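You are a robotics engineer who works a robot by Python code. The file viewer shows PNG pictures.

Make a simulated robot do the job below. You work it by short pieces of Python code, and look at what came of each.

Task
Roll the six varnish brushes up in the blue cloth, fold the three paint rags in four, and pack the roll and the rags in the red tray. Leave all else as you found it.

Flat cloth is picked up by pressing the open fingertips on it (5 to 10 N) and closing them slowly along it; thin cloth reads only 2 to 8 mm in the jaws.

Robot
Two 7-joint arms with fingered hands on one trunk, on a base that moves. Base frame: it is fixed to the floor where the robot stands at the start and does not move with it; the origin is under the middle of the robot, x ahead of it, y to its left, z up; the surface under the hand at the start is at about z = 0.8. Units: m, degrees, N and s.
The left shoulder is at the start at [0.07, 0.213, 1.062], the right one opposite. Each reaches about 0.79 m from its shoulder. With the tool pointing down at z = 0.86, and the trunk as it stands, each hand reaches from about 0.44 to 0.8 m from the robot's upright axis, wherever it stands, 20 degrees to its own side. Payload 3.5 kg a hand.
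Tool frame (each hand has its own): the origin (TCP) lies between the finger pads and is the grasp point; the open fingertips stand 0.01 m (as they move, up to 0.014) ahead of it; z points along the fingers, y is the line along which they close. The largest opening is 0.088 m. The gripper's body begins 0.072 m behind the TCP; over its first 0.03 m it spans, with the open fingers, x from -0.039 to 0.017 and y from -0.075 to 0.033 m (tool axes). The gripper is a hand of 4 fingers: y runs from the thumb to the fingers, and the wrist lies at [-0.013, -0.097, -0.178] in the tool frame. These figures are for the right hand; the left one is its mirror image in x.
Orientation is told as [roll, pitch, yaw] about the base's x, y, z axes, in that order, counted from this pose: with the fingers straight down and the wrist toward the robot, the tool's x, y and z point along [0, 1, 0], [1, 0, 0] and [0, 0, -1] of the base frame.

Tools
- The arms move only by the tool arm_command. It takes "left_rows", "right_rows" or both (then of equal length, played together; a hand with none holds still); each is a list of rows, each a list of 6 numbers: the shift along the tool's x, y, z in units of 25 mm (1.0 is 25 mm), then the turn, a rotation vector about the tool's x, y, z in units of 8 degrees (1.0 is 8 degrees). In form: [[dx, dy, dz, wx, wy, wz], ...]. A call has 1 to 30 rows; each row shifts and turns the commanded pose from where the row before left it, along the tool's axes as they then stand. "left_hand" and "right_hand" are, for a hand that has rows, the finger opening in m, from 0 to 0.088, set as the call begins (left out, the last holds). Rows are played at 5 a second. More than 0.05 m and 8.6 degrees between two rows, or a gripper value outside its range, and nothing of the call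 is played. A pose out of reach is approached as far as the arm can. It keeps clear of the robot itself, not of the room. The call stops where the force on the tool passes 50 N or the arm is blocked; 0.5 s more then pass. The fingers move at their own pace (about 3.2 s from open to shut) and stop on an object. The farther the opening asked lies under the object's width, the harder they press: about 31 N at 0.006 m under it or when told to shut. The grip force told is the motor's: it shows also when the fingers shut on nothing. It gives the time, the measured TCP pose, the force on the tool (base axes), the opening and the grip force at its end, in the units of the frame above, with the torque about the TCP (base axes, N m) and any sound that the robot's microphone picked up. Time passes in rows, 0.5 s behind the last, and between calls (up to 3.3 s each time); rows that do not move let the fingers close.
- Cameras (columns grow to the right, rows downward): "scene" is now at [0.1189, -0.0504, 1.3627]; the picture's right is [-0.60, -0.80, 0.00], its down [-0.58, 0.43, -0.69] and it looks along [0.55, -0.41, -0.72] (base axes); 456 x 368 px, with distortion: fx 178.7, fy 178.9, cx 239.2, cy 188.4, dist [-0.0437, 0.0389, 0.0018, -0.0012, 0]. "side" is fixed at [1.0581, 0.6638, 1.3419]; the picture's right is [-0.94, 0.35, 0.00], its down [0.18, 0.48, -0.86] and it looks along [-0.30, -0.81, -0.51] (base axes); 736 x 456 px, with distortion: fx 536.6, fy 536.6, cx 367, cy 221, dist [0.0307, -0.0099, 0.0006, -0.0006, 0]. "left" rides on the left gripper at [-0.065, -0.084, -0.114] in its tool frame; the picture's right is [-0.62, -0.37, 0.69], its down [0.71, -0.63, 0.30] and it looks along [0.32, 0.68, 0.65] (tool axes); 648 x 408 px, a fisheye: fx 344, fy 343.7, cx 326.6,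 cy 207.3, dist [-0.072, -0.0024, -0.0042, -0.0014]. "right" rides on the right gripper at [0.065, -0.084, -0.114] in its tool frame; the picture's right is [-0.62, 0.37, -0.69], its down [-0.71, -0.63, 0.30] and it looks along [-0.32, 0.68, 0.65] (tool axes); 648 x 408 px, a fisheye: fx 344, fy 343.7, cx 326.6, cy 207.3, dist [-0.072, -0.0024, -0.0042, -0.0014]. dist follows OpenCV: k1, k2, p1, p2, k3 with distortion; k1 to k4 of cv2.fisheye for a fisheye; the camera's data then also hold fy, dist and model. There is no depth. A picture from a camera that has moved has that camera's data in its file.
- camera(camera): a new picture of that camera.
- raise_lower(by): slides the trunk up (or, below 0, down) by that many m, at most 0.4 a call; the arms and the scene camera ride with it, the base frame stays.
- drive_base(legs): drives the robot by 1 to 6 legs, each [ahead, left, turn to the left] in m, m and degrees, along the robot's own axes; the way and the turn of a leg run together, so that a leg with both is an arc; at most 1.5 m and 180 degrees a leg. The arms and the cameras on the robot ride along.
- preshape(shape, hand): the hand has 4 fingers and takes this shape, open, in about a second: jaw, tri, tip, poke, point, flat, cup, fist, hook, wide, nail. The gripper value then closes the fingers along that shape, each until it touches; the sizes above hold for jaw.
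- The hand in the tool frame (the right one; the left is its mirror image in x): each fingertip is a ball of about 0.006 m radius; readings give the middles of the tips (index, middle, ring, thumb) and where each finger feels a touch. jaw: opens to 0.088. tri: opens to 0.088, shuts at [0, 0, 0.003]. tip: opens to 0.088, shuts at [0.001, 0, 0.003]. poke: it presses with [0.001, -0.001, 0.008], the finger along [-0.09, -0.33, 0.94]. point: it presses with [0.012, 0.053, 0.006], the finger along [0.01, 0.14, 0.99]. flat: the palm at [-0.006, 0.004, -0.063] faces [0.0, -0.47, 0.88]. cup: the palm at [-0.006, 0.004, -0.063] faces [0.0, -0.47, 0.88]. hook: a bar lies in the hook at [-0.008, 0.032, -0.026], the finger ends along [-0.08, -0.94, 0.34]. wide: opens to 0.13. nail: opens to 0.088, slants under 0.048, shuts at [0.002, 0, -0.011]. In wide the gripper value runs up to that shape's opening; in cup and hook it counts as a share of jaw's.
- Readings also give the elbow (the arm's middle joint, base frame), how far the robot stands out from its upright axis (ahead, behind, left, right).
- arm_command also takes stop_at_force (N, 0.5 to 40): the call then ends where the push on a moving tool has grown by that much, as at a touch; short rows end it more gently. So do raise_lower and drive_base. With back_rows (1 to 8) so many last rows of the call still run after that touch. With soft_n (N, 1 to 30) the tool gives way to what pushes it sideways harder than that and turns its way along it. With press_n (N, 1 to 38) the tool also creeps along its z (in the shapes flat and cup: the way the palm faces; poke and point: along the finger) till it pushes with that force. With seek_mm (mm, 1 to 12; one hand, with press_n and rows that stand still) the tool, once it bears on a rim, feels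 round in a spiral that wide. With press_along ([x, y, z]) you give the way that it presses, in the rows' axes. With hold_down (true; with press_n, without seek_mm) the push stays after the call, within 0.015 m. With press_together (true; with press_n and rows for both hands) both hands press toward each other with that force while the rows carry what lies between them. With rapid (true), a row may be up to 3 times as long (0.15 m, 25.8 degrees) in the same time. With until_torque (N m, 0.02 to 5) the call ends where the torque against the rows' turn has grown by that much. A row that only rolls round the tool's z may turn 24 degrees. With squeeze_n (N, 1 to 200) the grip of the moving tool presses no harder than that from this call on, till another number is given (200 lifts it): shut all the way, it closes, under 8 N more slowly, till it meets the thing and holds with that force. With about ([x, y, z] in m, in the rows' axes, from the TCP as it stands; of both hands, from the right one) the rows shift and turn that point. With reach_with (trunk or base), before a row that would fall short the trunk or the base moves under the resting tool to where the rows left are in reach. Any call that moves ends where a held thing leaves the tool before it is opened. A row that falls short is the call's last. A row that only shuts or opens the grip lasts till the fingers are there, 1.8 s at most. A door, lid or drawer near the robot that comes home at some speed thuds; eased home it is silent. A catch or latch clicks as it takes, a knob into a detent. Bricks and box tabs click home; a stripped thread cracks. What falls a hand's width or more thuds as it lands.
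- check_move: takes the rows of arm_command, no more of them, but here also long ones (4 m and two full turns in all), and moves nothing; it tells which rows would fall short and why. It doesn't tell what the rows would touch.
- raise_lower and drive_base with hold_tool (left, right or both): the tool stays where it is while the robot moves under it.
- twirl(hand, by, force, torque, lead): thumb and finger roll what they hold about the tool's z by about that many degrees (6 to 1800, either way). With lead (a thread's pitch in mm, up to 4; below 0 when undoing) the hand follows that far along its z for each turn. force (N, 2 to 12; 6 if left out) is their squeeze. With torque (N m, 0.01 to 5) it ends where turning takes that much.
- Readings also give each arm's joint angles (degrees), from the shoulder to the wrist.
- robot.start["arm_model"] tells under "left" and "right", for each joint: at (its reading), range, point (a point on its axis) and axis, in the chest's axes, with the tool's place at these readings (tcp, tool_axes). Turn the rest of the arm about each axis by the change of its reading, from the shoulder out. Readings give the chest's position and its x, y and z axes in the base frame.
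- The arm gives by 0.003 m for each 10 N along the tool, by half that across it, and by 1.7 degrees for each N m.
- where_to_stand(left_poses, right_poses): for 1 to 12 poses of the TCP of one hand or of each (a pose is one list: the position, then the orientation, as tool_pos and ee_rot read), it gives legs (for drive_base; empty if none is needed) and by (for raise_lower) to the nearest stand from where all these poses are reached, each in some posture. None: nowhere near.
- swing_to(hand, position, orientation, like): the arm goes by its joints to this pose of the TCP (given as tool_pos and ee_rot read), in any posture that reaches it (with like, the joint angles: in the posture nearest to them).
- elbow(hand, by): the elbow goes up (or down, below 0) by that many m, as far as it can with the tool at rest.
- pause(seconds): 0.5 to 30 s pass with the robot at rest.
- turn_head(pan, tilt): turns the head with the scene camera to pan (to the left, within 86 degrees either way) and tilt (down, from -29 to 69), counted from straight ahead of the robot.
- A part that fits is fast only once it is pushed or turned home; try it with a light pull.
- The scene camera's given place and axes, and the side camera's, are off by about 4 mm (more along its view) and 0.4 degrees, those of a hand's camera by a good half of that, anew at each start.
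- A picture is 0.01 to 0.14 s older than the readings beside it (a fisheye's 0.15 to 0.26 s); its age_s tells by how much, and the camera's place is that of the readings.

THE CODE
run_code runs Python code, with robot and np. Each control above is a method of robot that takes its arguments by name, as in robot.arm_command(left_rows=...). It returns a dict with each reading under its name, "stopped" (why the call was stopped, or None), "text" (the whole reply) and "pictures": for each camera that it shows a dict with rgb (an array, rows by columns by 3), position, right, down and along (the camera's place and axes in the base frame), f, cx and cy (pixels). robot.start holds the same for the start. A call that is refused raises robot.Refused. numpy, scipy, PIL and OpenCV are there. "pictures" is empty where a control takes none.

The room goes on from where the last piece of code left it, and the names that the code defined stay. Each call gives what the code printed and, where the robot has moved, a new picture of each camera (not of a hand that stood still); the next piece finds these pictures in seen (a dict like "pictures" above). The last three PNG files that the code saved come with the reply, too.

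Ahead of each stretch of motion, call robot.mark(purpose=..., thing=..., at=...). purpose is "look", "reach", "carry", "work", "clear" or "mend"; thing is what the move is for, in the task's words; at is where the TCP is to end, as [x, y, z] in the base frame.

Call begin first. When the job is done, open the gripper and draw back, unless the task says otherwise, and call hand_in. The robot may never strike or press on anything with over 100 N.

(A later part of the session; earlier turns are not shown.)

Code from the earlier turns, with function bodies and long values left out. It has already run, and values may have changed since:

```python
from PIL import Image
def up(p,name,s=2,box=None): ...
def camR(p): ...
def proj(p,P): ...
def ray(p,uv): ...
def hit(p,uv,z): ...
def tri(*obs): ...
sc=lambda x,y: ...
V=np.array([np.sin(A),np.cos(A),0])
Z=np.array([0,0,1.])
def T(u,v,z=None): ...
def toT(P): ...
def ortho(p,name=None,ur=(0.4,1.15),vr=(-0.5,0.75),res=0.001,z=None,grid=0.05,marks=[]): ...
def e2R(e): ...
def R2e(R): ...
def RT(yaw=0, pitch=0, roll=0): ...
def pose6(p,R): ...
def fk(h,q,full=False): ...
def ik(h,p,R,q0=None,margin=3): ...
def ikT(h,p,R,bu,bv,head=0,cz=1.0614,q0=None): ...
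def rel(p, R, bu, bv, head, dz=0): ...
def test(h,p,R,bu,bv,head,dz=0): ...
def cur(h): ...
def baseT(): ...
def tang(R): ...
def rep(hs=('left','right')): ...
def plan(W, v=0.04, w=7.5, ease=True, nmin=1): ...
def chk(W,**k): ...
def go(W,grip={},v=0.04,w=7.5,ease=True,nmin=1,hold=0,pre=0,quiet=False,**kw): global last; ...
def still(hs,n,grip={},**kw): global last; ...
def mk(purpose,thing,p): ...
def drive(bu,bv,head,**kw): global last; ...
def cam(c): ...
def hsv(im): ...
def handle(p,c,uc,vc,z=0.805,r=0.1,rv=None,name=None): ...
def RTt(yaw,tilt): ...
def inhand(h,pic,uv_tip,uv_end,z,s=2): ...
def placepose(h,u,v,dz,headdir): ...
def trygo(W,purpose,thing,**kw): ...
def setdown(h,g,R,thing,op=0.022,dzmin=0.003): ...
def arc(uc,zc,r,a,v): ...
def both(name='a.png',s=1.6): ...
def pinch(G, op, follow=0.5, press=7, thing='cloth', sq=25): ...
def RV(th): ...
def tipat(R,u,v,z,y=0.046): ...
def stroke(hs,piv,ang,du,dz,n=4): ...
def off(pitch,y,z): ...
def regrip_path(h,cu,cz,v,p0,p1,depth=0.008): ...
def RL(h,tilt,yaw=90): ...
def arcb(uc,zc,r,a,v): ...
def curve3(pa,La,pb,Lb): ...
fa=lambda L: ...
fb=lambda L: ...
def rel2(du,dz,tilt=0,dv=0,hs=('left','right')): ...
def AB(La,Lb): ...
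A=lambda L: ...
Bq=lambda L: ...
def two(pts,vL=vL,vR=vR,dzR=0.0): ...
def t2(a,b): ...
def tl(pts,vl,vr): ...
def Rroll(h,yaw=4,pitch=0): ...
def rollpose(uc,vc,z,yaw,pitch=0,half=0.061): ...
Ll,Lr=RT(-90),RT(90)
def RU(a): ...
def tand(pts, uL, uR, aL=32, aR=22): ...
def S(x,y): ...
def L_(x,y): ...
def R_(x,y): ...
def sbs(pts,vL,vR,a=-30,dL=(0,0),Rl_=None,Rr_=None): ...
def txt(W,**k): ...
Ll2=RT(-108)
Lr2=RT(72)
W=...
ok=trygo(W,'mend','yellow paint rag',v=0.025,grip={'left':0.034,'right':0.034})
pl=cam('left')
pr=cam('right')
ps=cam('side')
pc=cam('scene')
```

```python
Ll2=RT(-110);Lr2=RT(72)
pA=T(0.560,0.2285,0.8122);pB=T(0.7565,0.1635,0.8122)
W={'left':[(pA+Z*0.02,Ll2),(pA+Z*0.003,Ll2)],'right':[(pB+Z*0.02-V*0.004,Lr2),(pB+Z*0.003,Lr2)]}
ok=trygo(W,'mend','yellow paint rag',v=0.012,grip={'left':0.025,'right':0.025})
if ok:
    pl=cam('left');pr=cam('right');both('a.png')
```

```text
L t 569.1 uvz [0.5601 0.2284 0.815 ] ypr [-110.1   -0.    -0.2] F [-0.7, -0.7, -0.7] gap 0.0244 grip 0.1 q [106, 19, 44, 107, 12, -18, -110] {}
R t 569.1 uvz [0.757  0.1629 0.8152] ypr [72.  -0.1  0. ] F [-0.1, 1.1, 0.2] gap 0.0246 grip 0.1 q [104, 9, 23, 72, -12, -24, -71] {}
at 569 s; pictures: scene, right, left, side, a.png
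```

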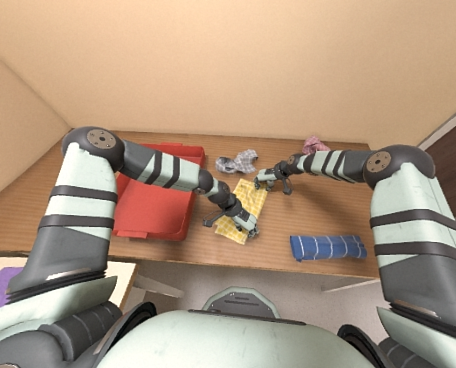

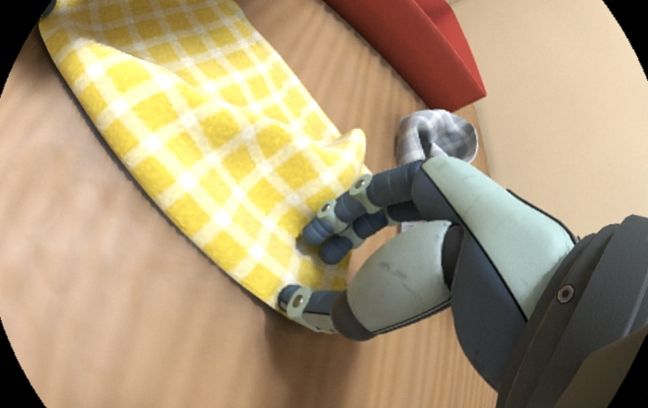

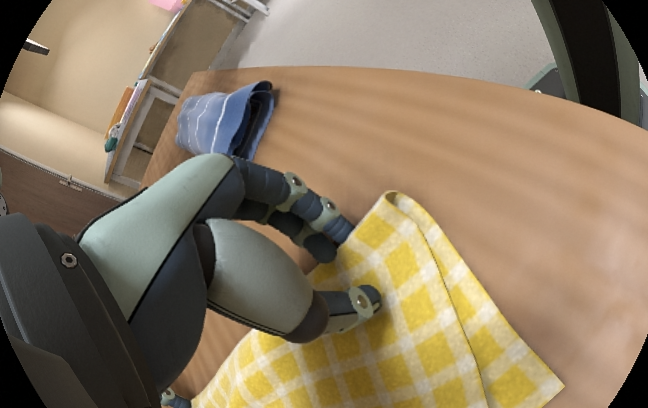

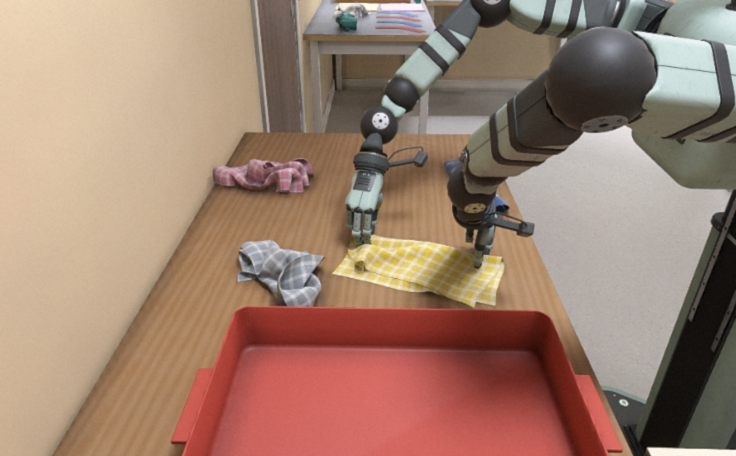

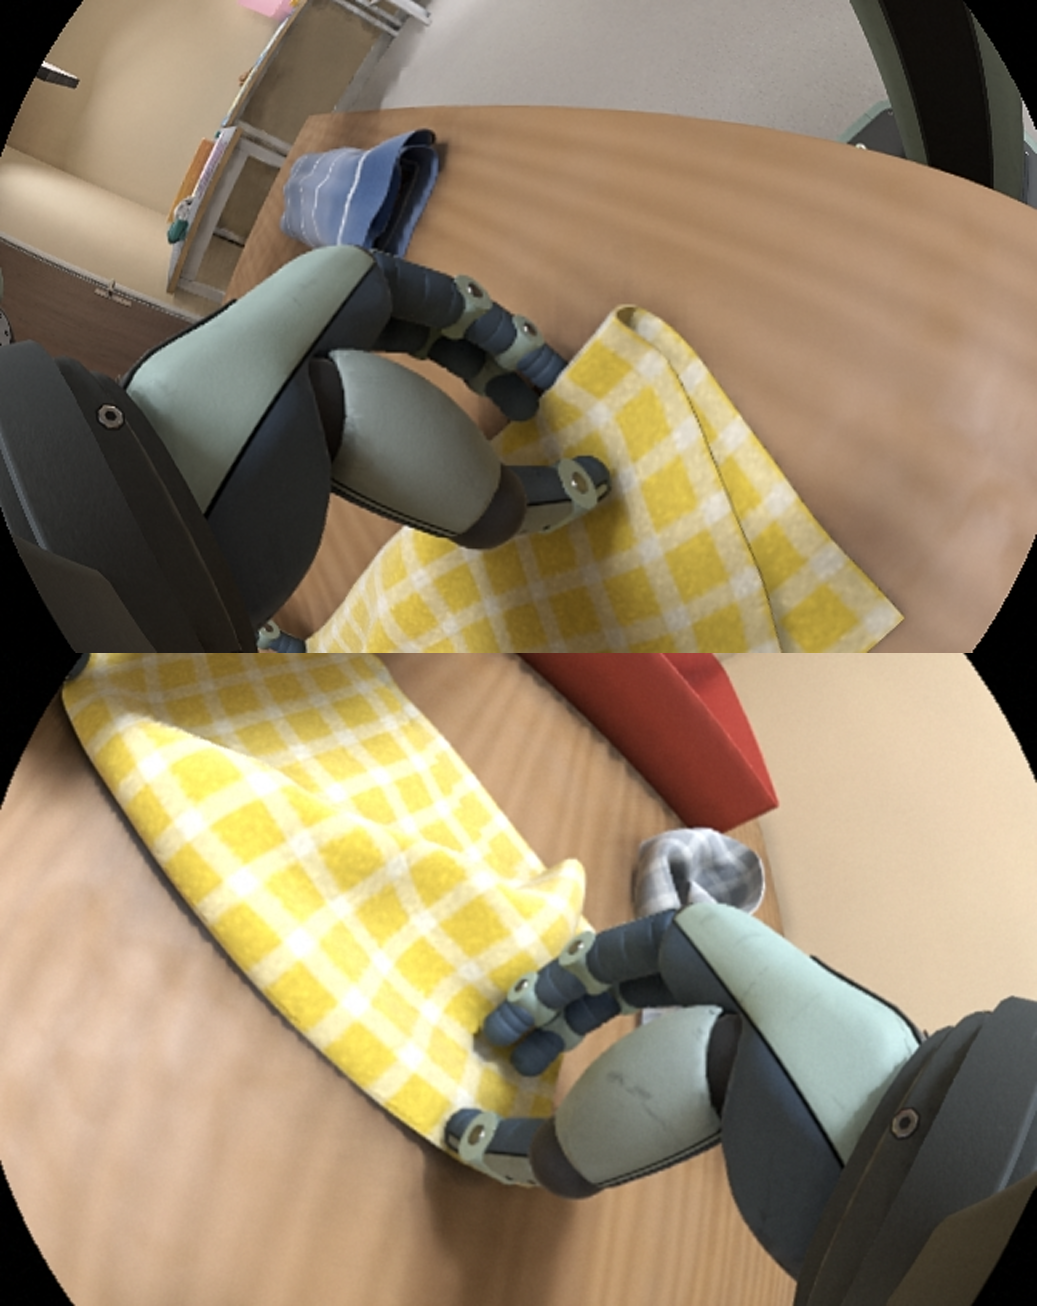

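```python
mk('mend','yellow paint rag',pA)
pinch({'left':(pA,Ll2),'right':(pB,Lr2)},0.025,follow={'left':0.35,'right':-0.35},press=6,sq=14)
pL,_=cur('left');pR,_=cur('right');print(np.linalg.norm(pL-pR))
W={'left':[(pL+Z*0.02,Ll2),(pL+Z*0.05+V*0.01,Ll2)],'right':[(pR+Z*0.02,Lr2),(pR+Z*0.05+V*0.02,Lr2)]}
ok=trygo(W,'mend','yellow paint rag',v=0.01)
pl=cam('left');pr=cam('right');both('a.png')
```

```text
L t 571.1 uvz [0.5604 0.2284 0.8089] ypr [-110.1   -0.4    0.4] F [-0.4, 0.0, 7.2] gap 0.0248 grip 0.1 q [105, 19, 43, 106, 12, -18, -111] {}
R t 571.1 uvz [0.7565 0.1645 0.8089] ypr [72.1  0.1 -0.2] F [-1.0, 0.9, 6.2] gap 0.0264 grip 0.1 q [103, 9, 23, 71, -13, -24, -72] {}
STOPPED: stopped in row 8 (right hand): the held thing left the tool; the commanded pose is now the measured one
L t 573.5 uvz [0.5572 0.2182 0.8094] ypr [-110.1   -0.3    0.2] F [-0.5, -0.9, 1.6] gap 0.0002 grip 13.9 q [105, 18, 44, 106, 12, -17, -109] {}
R t 573.5 uvz [0.7529 0.1543 0.8089] ypr [72.1 -0.2  0. ] F [-0.5, 1.2, 1.4] gap 0.0012 grip 13.9 q [104, 10, 22, 73, -13, -24, -72] {}
left [[-0.0057, -0.0009, 0.0024], [0.0092, -0.0015, 0.0018], [0.0203, -0.0065, -0.0512], [0.0008, -0.0134, 0.0021]]
right [[0.0057, 0.0016, 0.0028], [-0.0077, 0.0061, 0.001], [-0.0203, -0.0059, -0.052], [-0.0014, 0.0004, 0.0002]]
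0.20591109732114968
L t 575.5 uvz [0.557  0.2281 0.8589] ypr [-110.    -0.2    0.2] F [-0.6, -0.8, -1.0] gap 0.0002 grip 14.2 q [113, 21, 45, 112, 14, -20, -106] {}
R t 575.5 uvz [0.7528 0.1739 0.859 ] ypr [72.  -0.2  0. ] F [-0.4, 0.8, 0.1] gap 0.0018 grip 12.5 q [112, 9, 24, 77, -11, -25, -68] {}
at 575 s; pictures: scene, right, left, side, a.png
```

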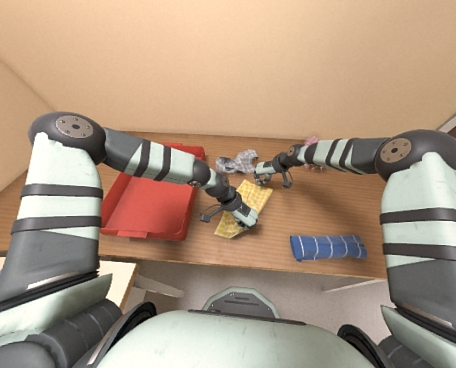

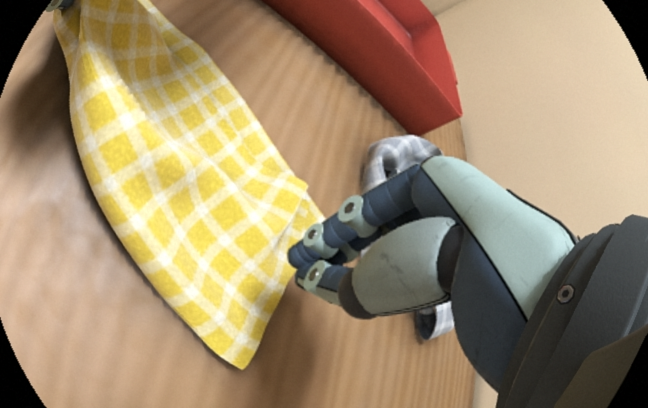

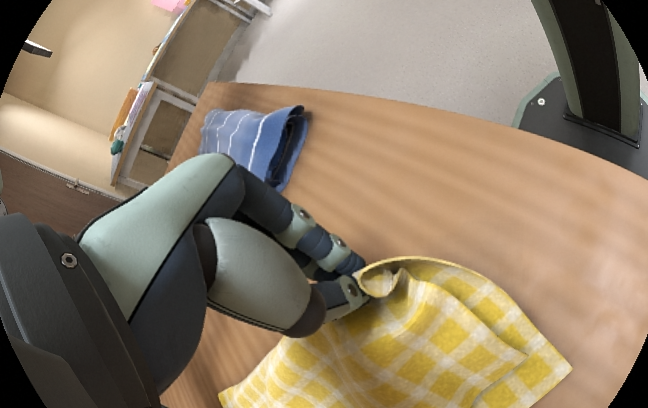

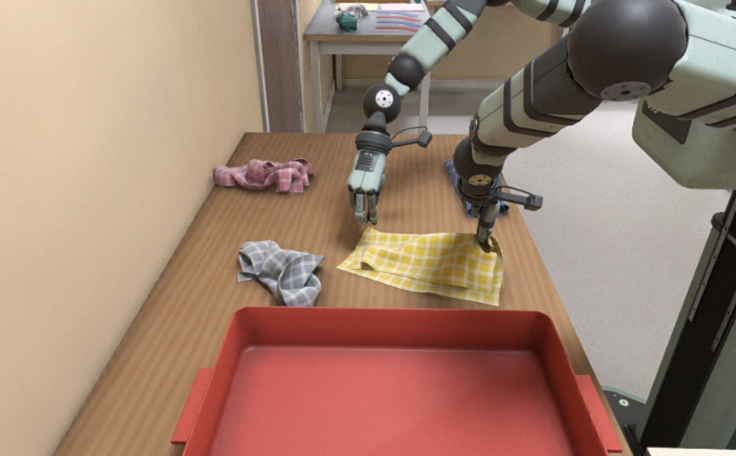

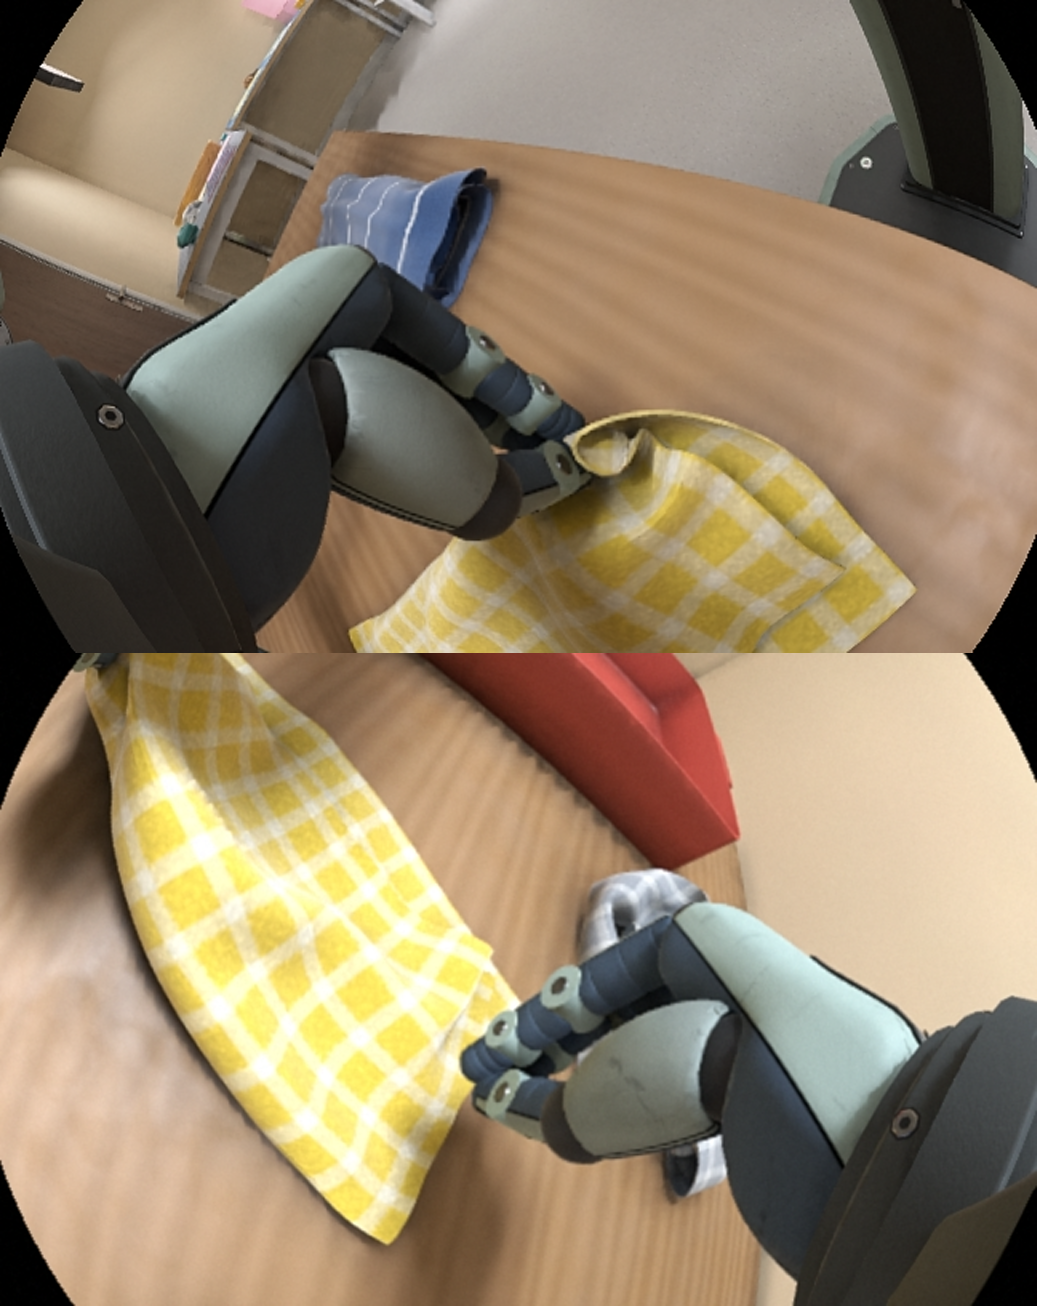

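```python
ps=cam('side');pc=cam('scene')
Image.fromarray(np.hstack([ortho(p,None,ur=(0.6,0.86),vr=(0.06,0.34),res=0.0005,z=0.805) for p in (ps,pr)])).save('c.png')
print(t2((352,630),(390,1243)), toT(hit(pr,(390/1.6,(1243-653)/1.6),0.803)))
```

```text
(array([0.7586, 0.1239, 0.8074]), array([0.0037, 0.0037])) [0.7649 0.126  0.803 ]
at 575 s; pictures: c.png
```

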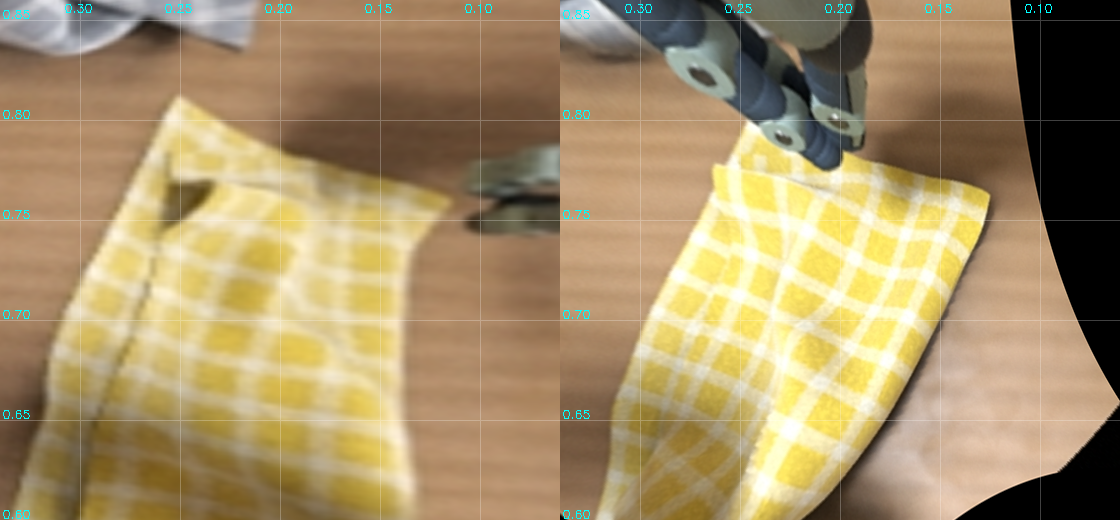

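```python
Rp=RT(68,3.5);pB=T(0.7325,0.1445,0.8118)
W={'right':[(pB+Z*0.028+V*0.003,Rp),(pB+Z*0.003,Rp)]}
ok=trygo(W,'mend','yellow paint rag',v=0.009,grip={'right':0.028},pre=2)
pl=cam('left');pr=cam('right');both('a.png')
```

```text
R t 578.7 uvz [0.7328 0.1445 0.8138] ypr [68.   3.8 -0.2] F [-0.5, 0.8, 0.2] gap 0.026 grip 0.1 q [107, 15, 21, 84, -16, -15, -73] {}
at 579 s; pictures: scene, right, side, a.png
```

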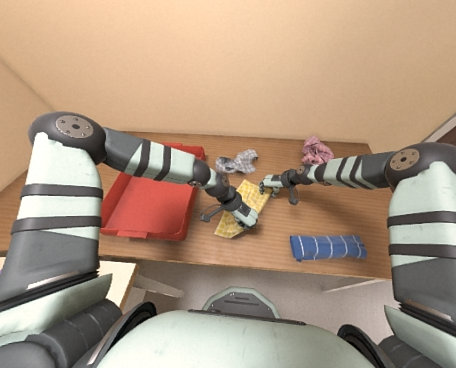

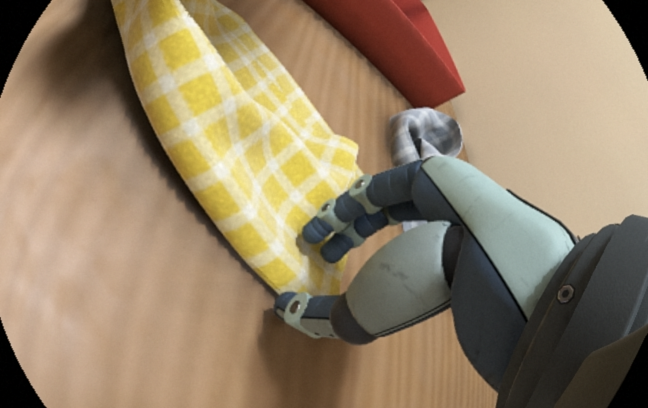

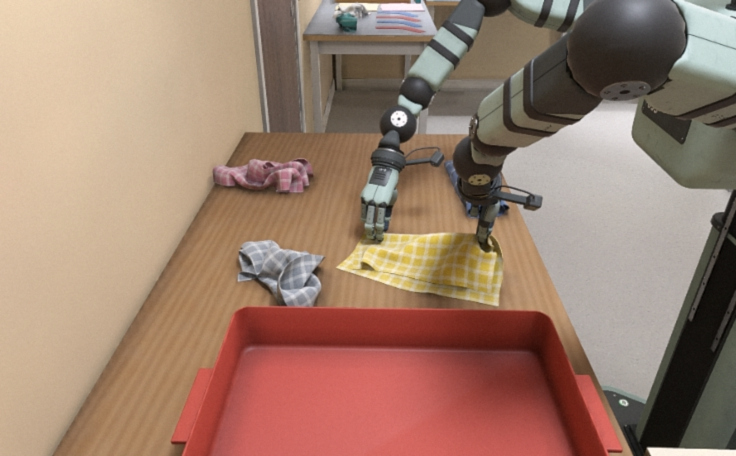

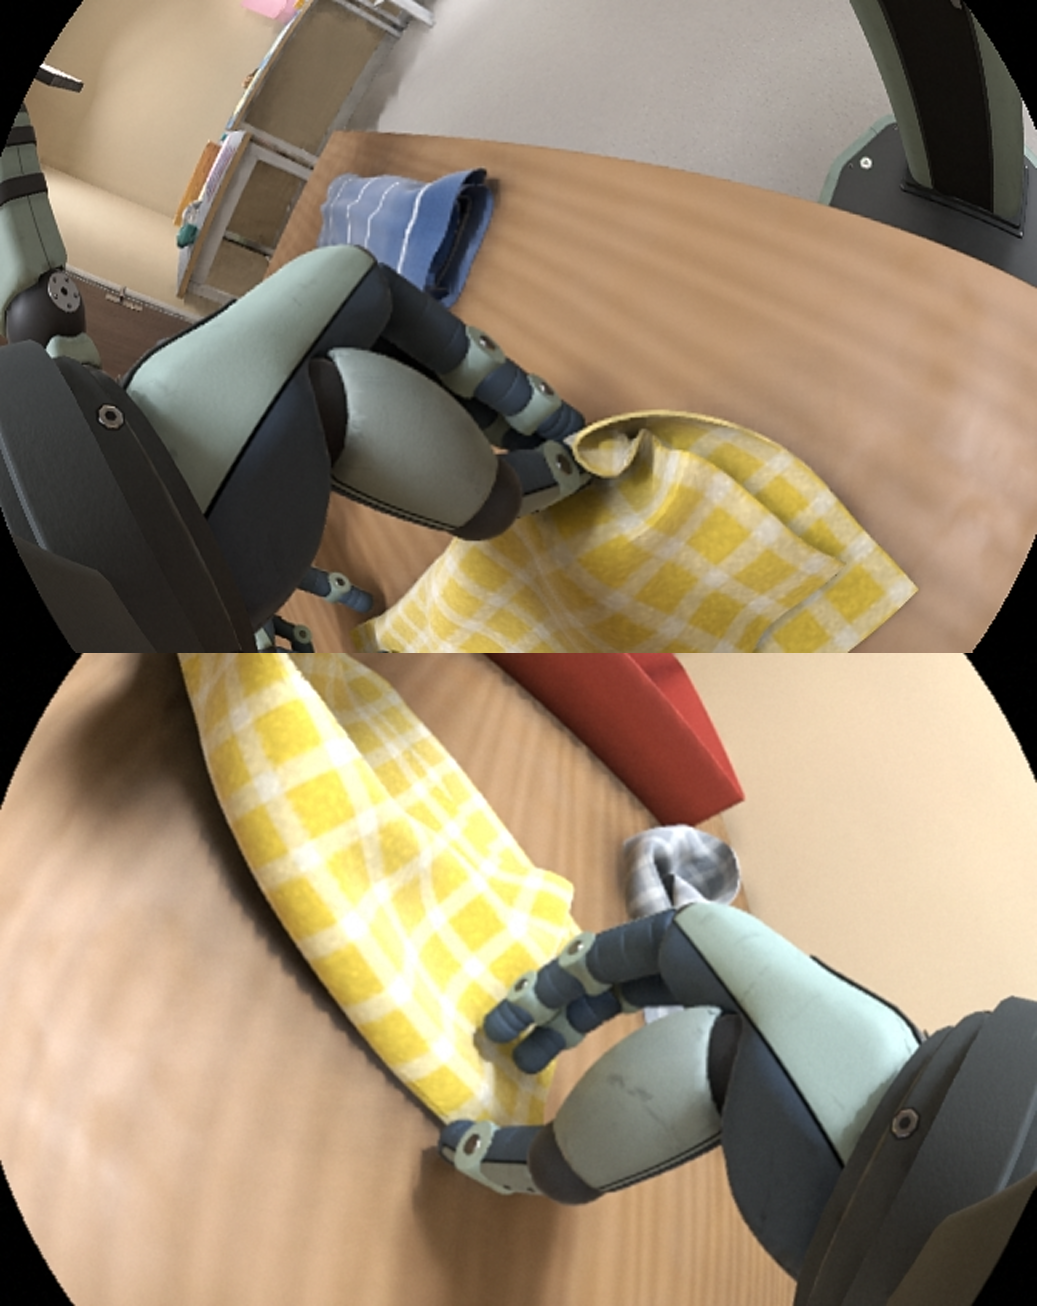

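```python
mk('mend','yellow paint rag',pB)
pinch({'right':(pB,Rp)},0.027,follow=0.0,press=5,sq=14)
pR,_=cur('right')
W={'right':[(pR+Z*0.02,Rp),(T(0.742,0.165,0.859),RT(72))]}
ok=trygo(W,'mend','yellow paint rag',v=0.01)
pl=cam('left');pr=cam('right');both('a.png')
```

```text
R t 580.2 uvz [0.7332 0.1446 0.8096] ypr [68.   3.6  0.2] F [-0.9, -0.2, 5.3] gap 0.0264 grip 0.1 q [106, 14, 21, 82, -16, -15, -73] {'right_touch': [None, None, None, [0.0026, -0.0241, 0.0102]]}
R t 583.4 uvz [0.7329 0.1449 0.8091] ypr [67.9  3.7  0.2] F [-0.7, -0.1, 4.5] gap 0.0 grip 14.0 q [106, 14, 21, 82, -16, -15, -73] {'right_touch': [None, None, None, [0.0017, -0.0125, 0.0101]]}
right [[0.0087, -0.0001, 0.0031], [-0.006, 0.0018, 0.0029], [-0.0201, -0.0051, -0.055], [0.0002, -0.0096, 0.0031]]
R t 585.1 uvz [0.7413 0.1656 0.8573] ypr [72.1 -0.1  0. ] F [-0.2, 0.7, 0.5] gap 0.0 grip 13.7 q [113, 10, 22, 81, -13, -23, -69] {}
at 585 s; pictures: scene, right, side, a.png
```

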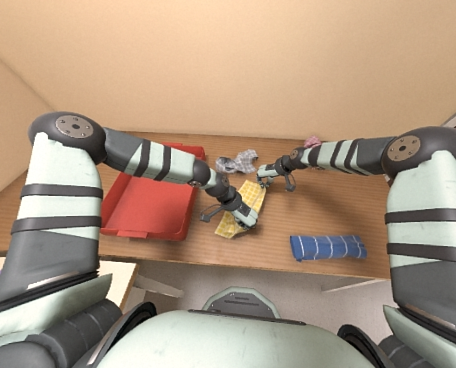

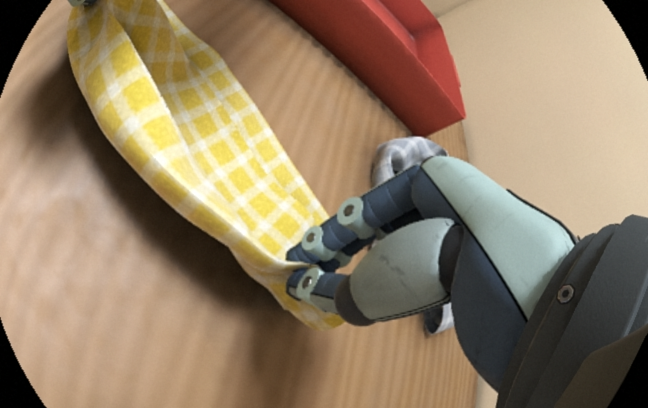

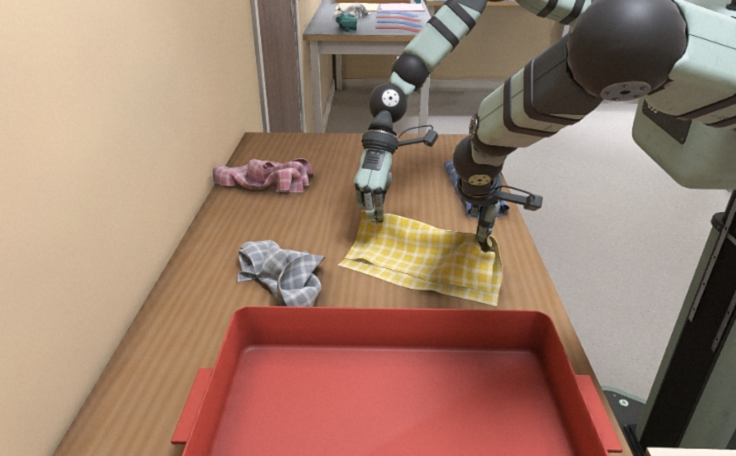

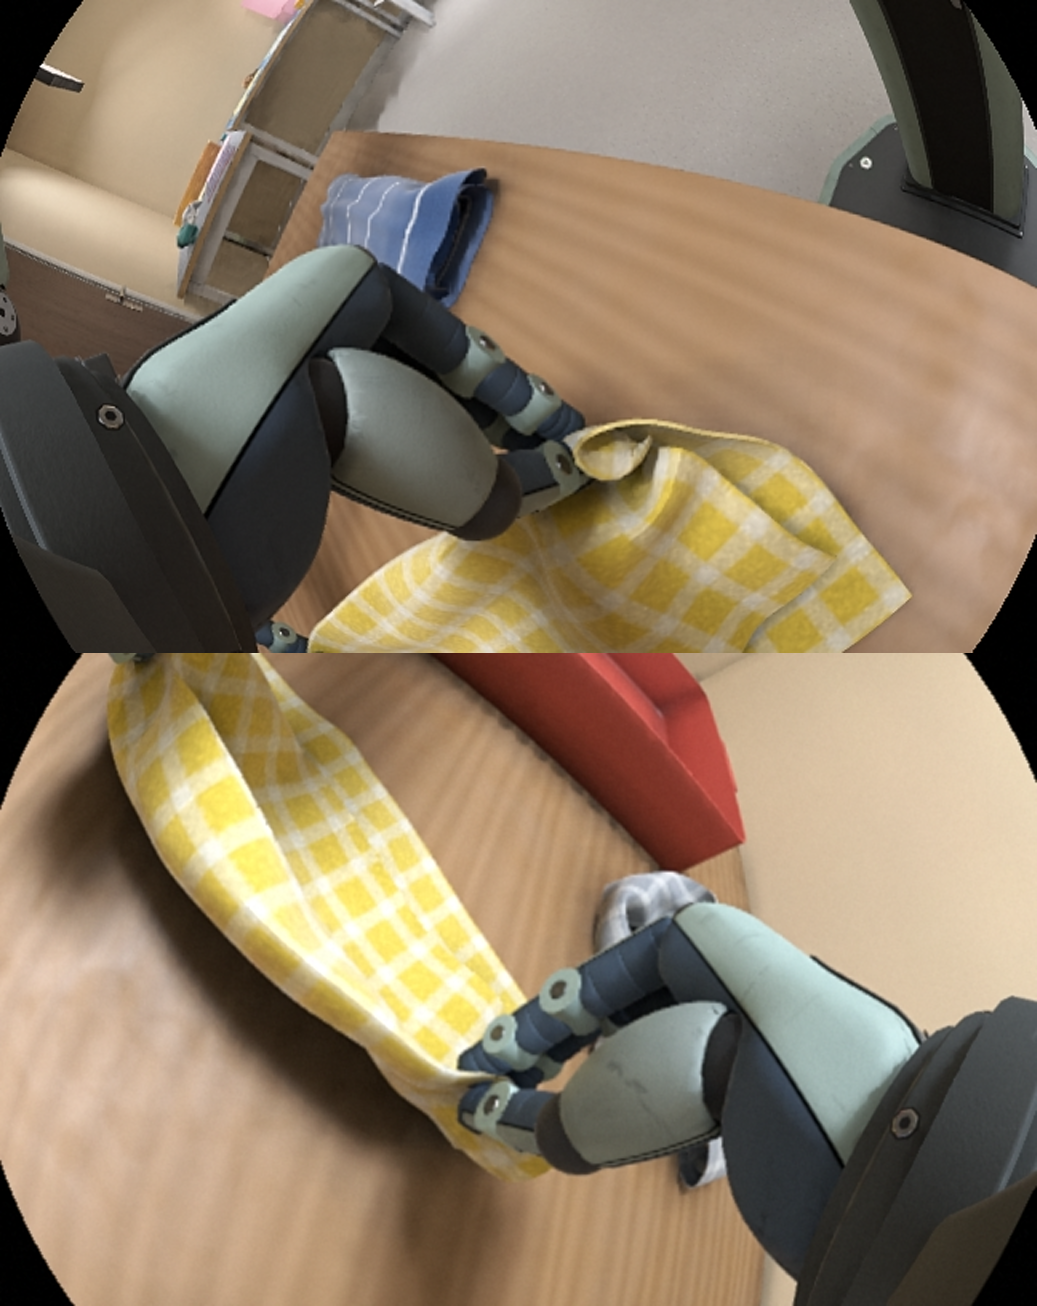

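```python
W={'left':[(T(0.555,0.255,0.91),RT(-102)),(T(0.553,0.285,0.965),Ll)],'right':[(T(0.753,0.225,0.91),RT(80)),(T(0.758,0.285,0.965),Lr)]}
ok=trygo(W,'work','yellow paint rag',v=0.018)
pl=cam('left');pr=cam('right');both('a.png');ps=cam('side');up(ps,'b.png',4,(310,130,540,330))
```

```text
L t 588.0 uvz [0.5534 0.2863 0.9649] ypr [-90.1   0.3  -0.2] F [0.2, -1.1, -0.5] gap 0.0002 grip 13.7 q [133, 39, 45, 128, 20, -19, -87] {}
R t 588.0 uvz [0.7581 0.2844 0.9645] ypr [90.   0.2  0.2] F [-1.3, 1.7, -0.2] gap 0.0 grip 13.8 q [114, -4, 31, 56, -14, -49, -64] {}
at 590 s; pictures: scene, right, left, side, a.png, b.png
```

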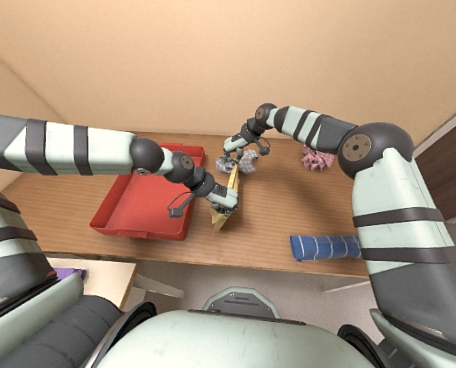

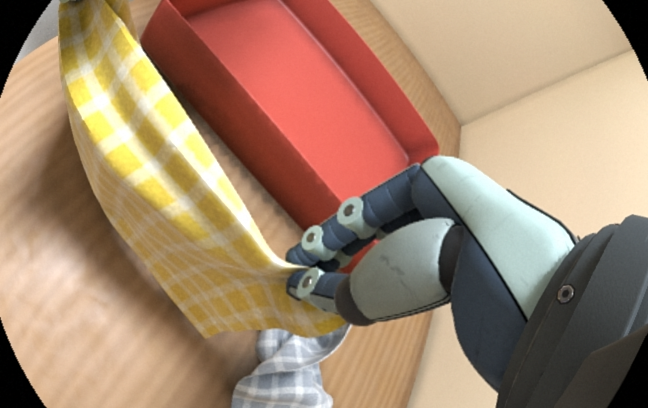

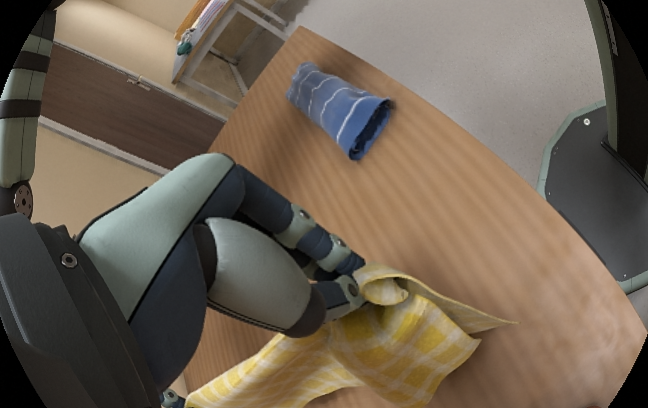

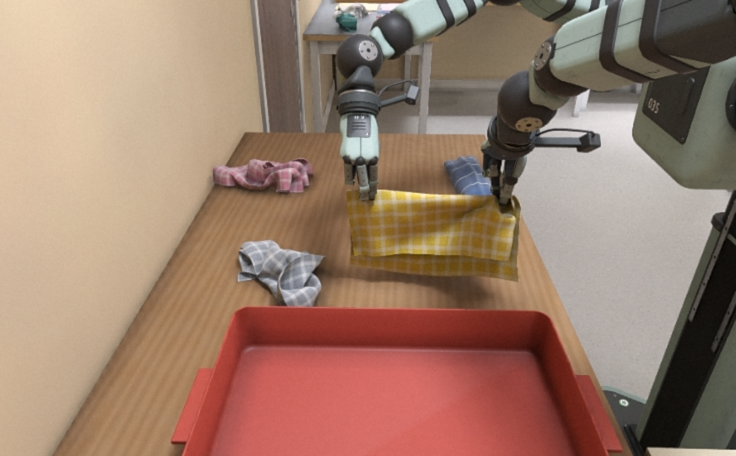

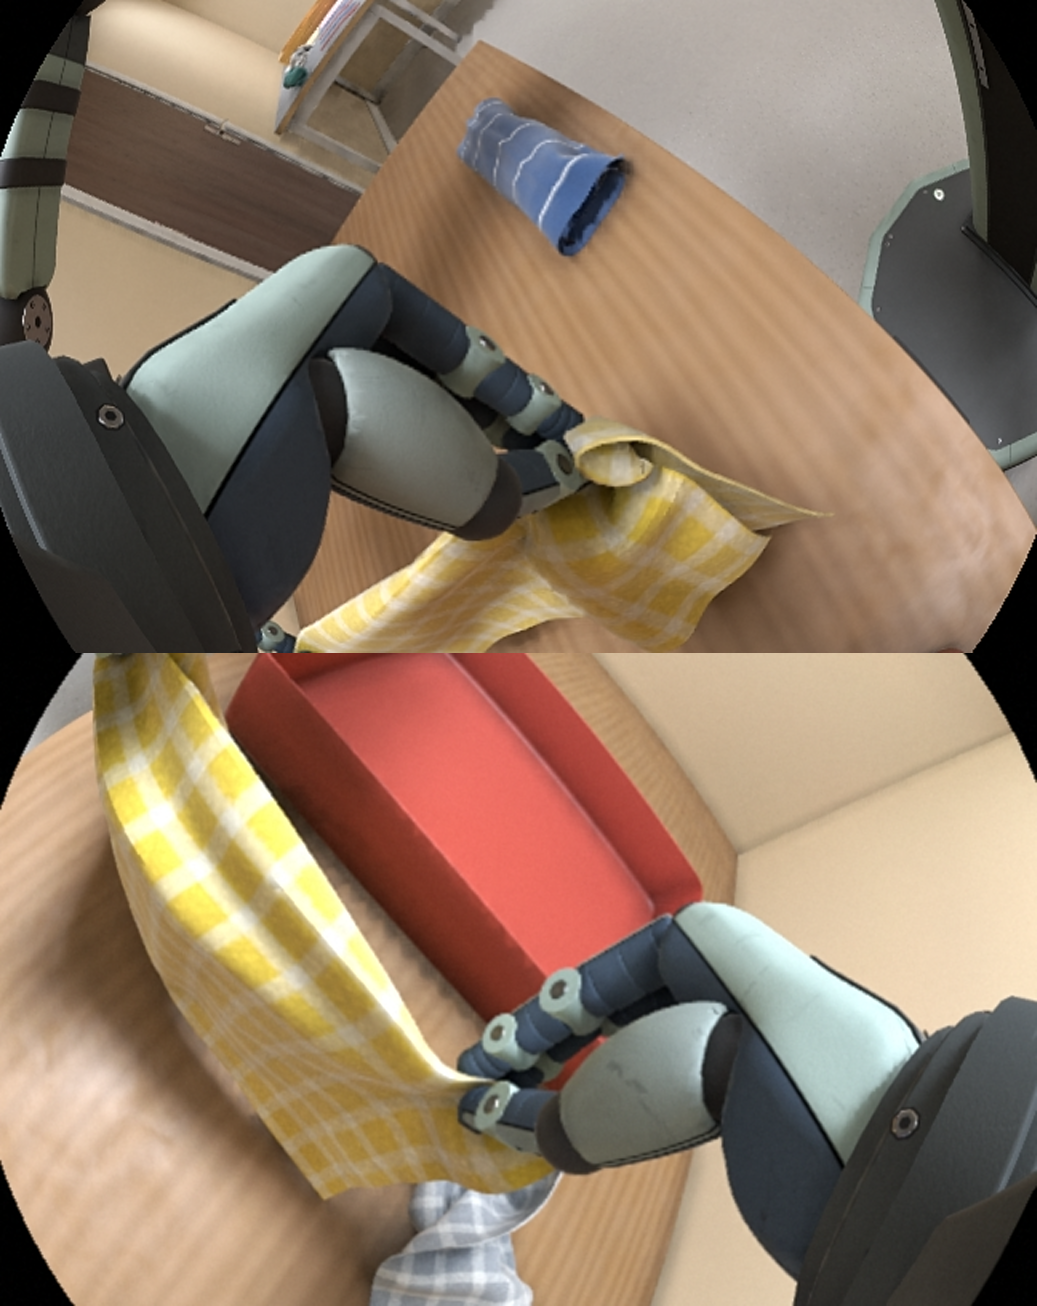

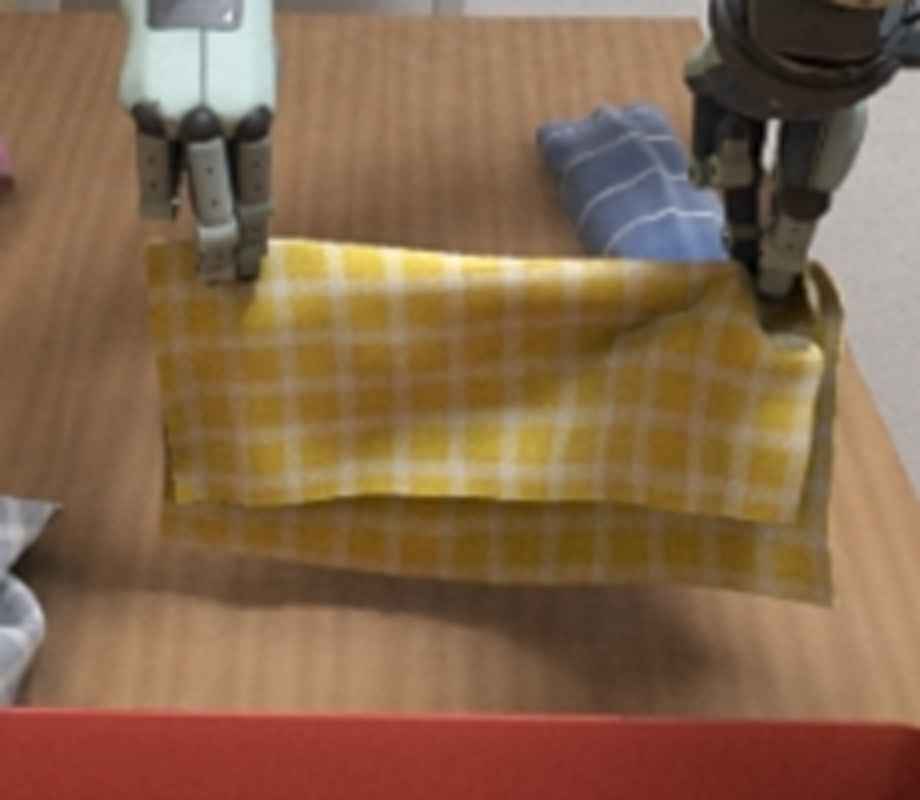

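```python
W=tand([(0.277,0.947,.05),(0.252,0.922,.25),(0.217,0.885,.55),(0.177,0.845,.85),(0.143,0.821,1)],0.553,0.758)
ok=trygo(W,'work','yellow paint rag',v=0.016)
pl=cam('left');pr=cam('right');both('a.png');ps=cam('side');up(ps,'b.png',4,(310,150,540,330))
```

```text
L t 592.7 uvz [0.5534 0.1409 0.8199] ypr [-89.7 -32.3  -0.1] F [0.2, -2.3, -0.3] gap 0.0002 grip 13.8 q [111, -18, 51, 90, 40, -19, -68] {}
R t 592.7 uvz [0.7593 0.1395 0.8208] ypr [89.9 21.8  0. ] F [-1.2, 1.9, 0.1] gap 0.0 grip 13.9 q [85, 20, 36, 47, -36, -52, -81] {}
at 593 s; pictures: scene, right, left, side, a.png, b.png
```

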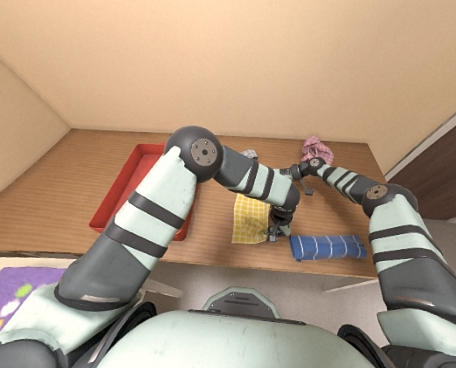

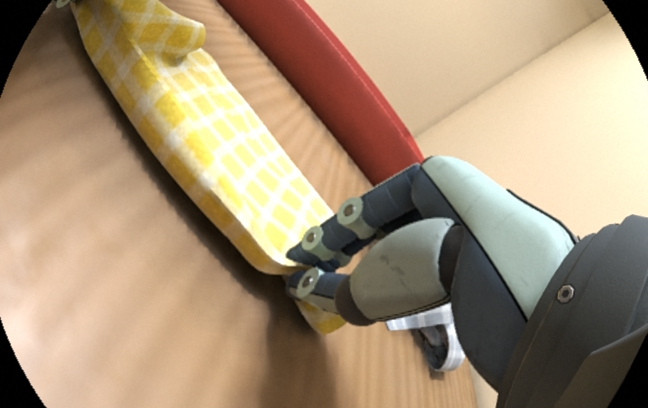

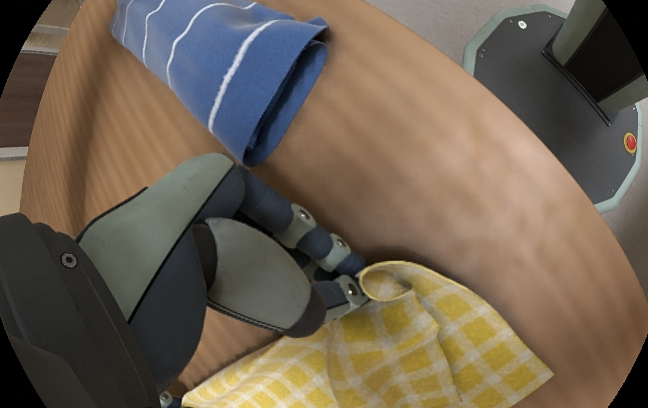

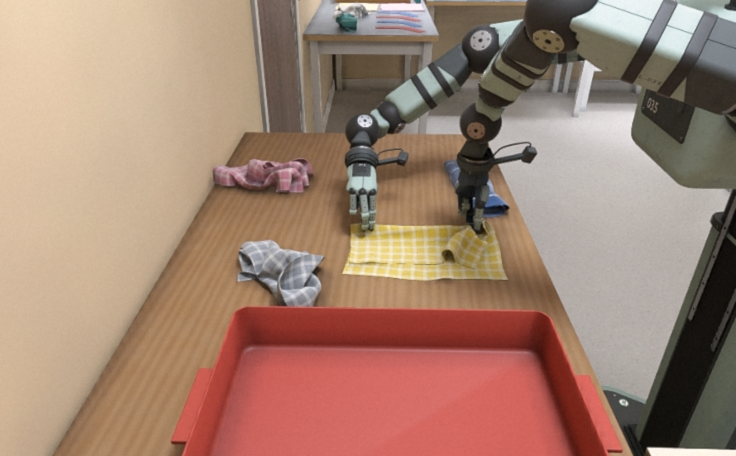

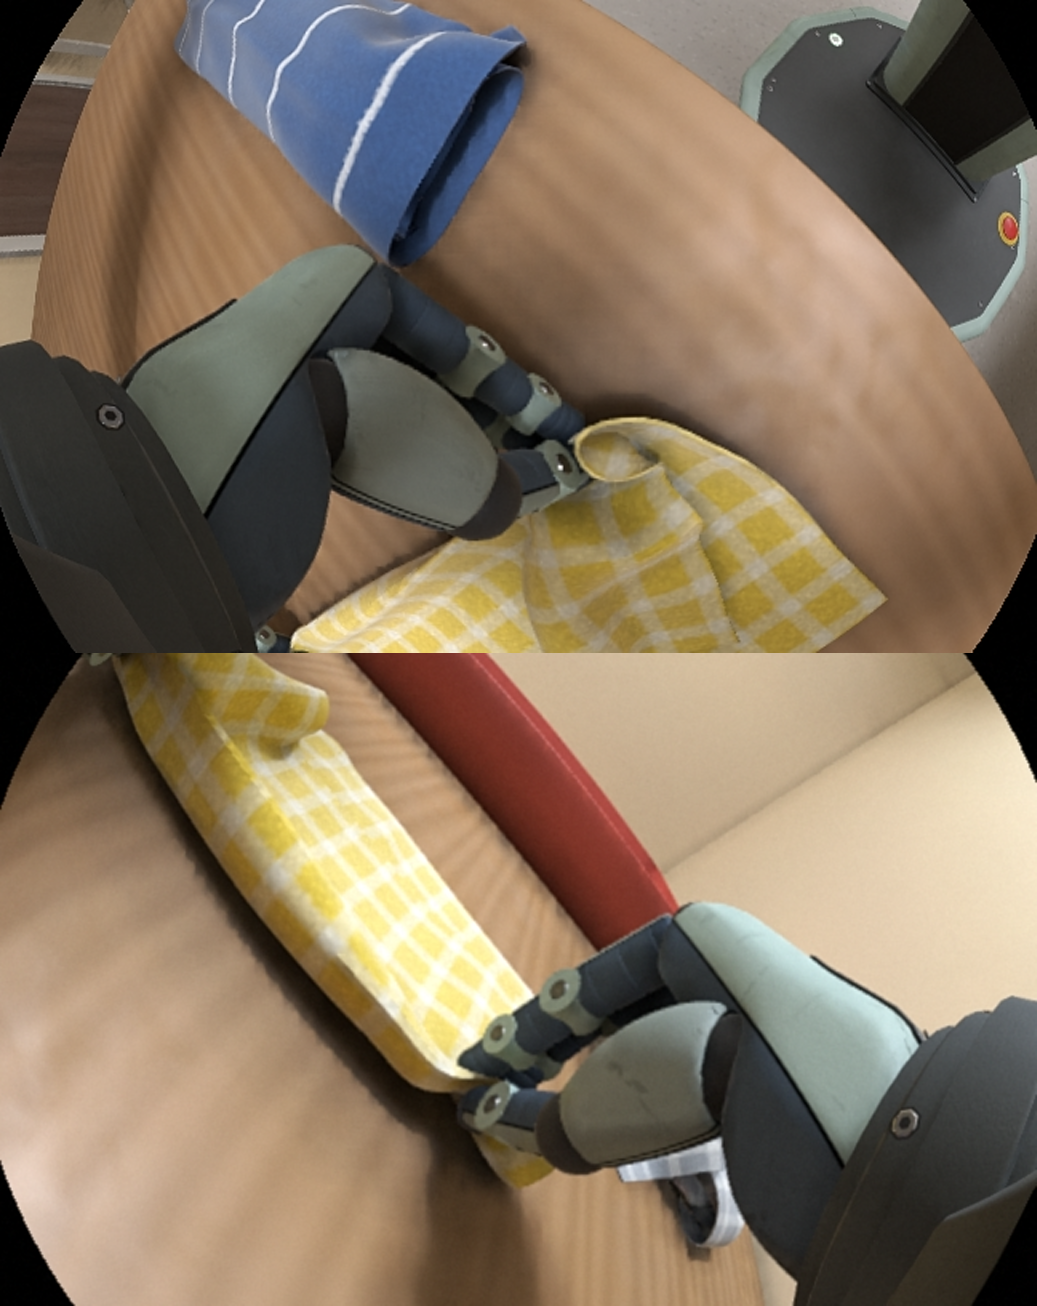

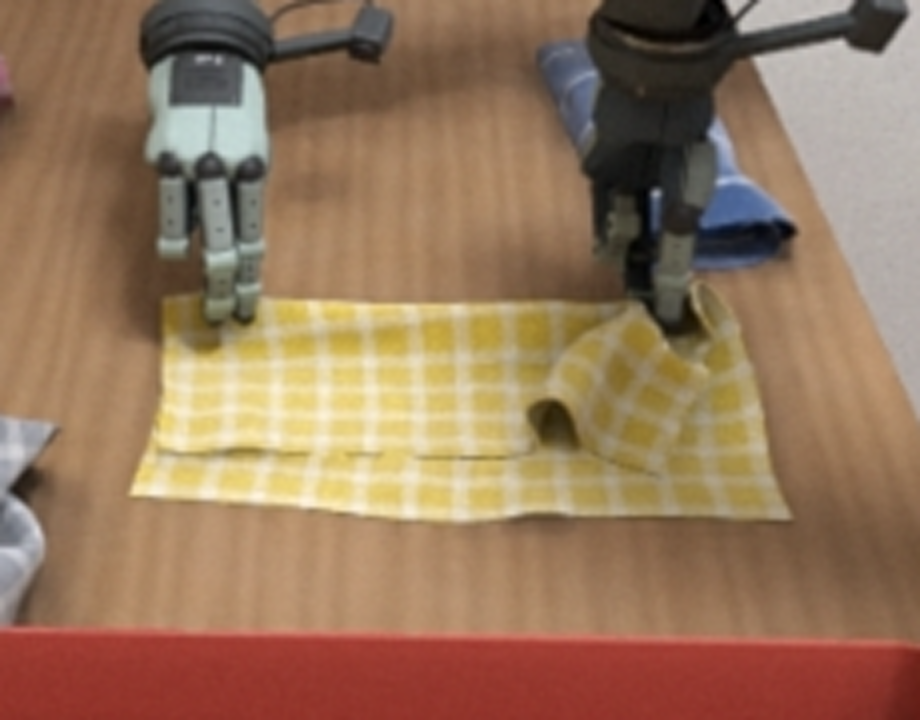

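```python
pL,RL0=cur('left');pR,RR0=cur('right')
W={'left':[(pL-V*0.008+Z*0.010,RL0),(T(0.555,0.15,0.875),RU(18)@RT(-85)),(T(0.562,0.225,0.865),RT(-60))],
   'right':[(pR-V*0.012+Z*0.006,RR0),(T(0.76,0.13,0.87),RU(14)@RT(80)),(T(0.765,0.185,0.868),RT(45))]}
ok=trygo(W,'clear','yellow paint rag',grip={'left':0.02,'right':0.02},v=[0.005,0.02,0.025],pre=2)
pl=cam('left');pr=cam('right');both('a.png');ps=cam('side');up(ps,'b.png',4,(310,170,540,330))
Image.fromarray(np.hstack([ortho(p,None,ur=(0.48,0.86),vr=(0.08,0.38),res=0.0006,z=0.802) for p in (ps,pl,pr)])).save('c.png')
```

```text
L t 597.1 uvz [0.5614 0.2263 0.8652] ypr [-59.9  -0.    0. ] F [-1.0, -0.4, -0.7] gap 0.0192 grip 0.1 q [112, 25, 50, 129, 23, 22, -60] {}
R t 597.1 uvz [0.7637 0.1885 0.868 ] ypr [45.3  0.2 -0.3] F [-0.1, 0.7, 0.1] gap 0.0214 grip 0.0 q [115, 7, 29, 86, 3, -4, -48] {}
at 597 s; pictures: scene, right, left, side, a.png, b.png, c.png
```

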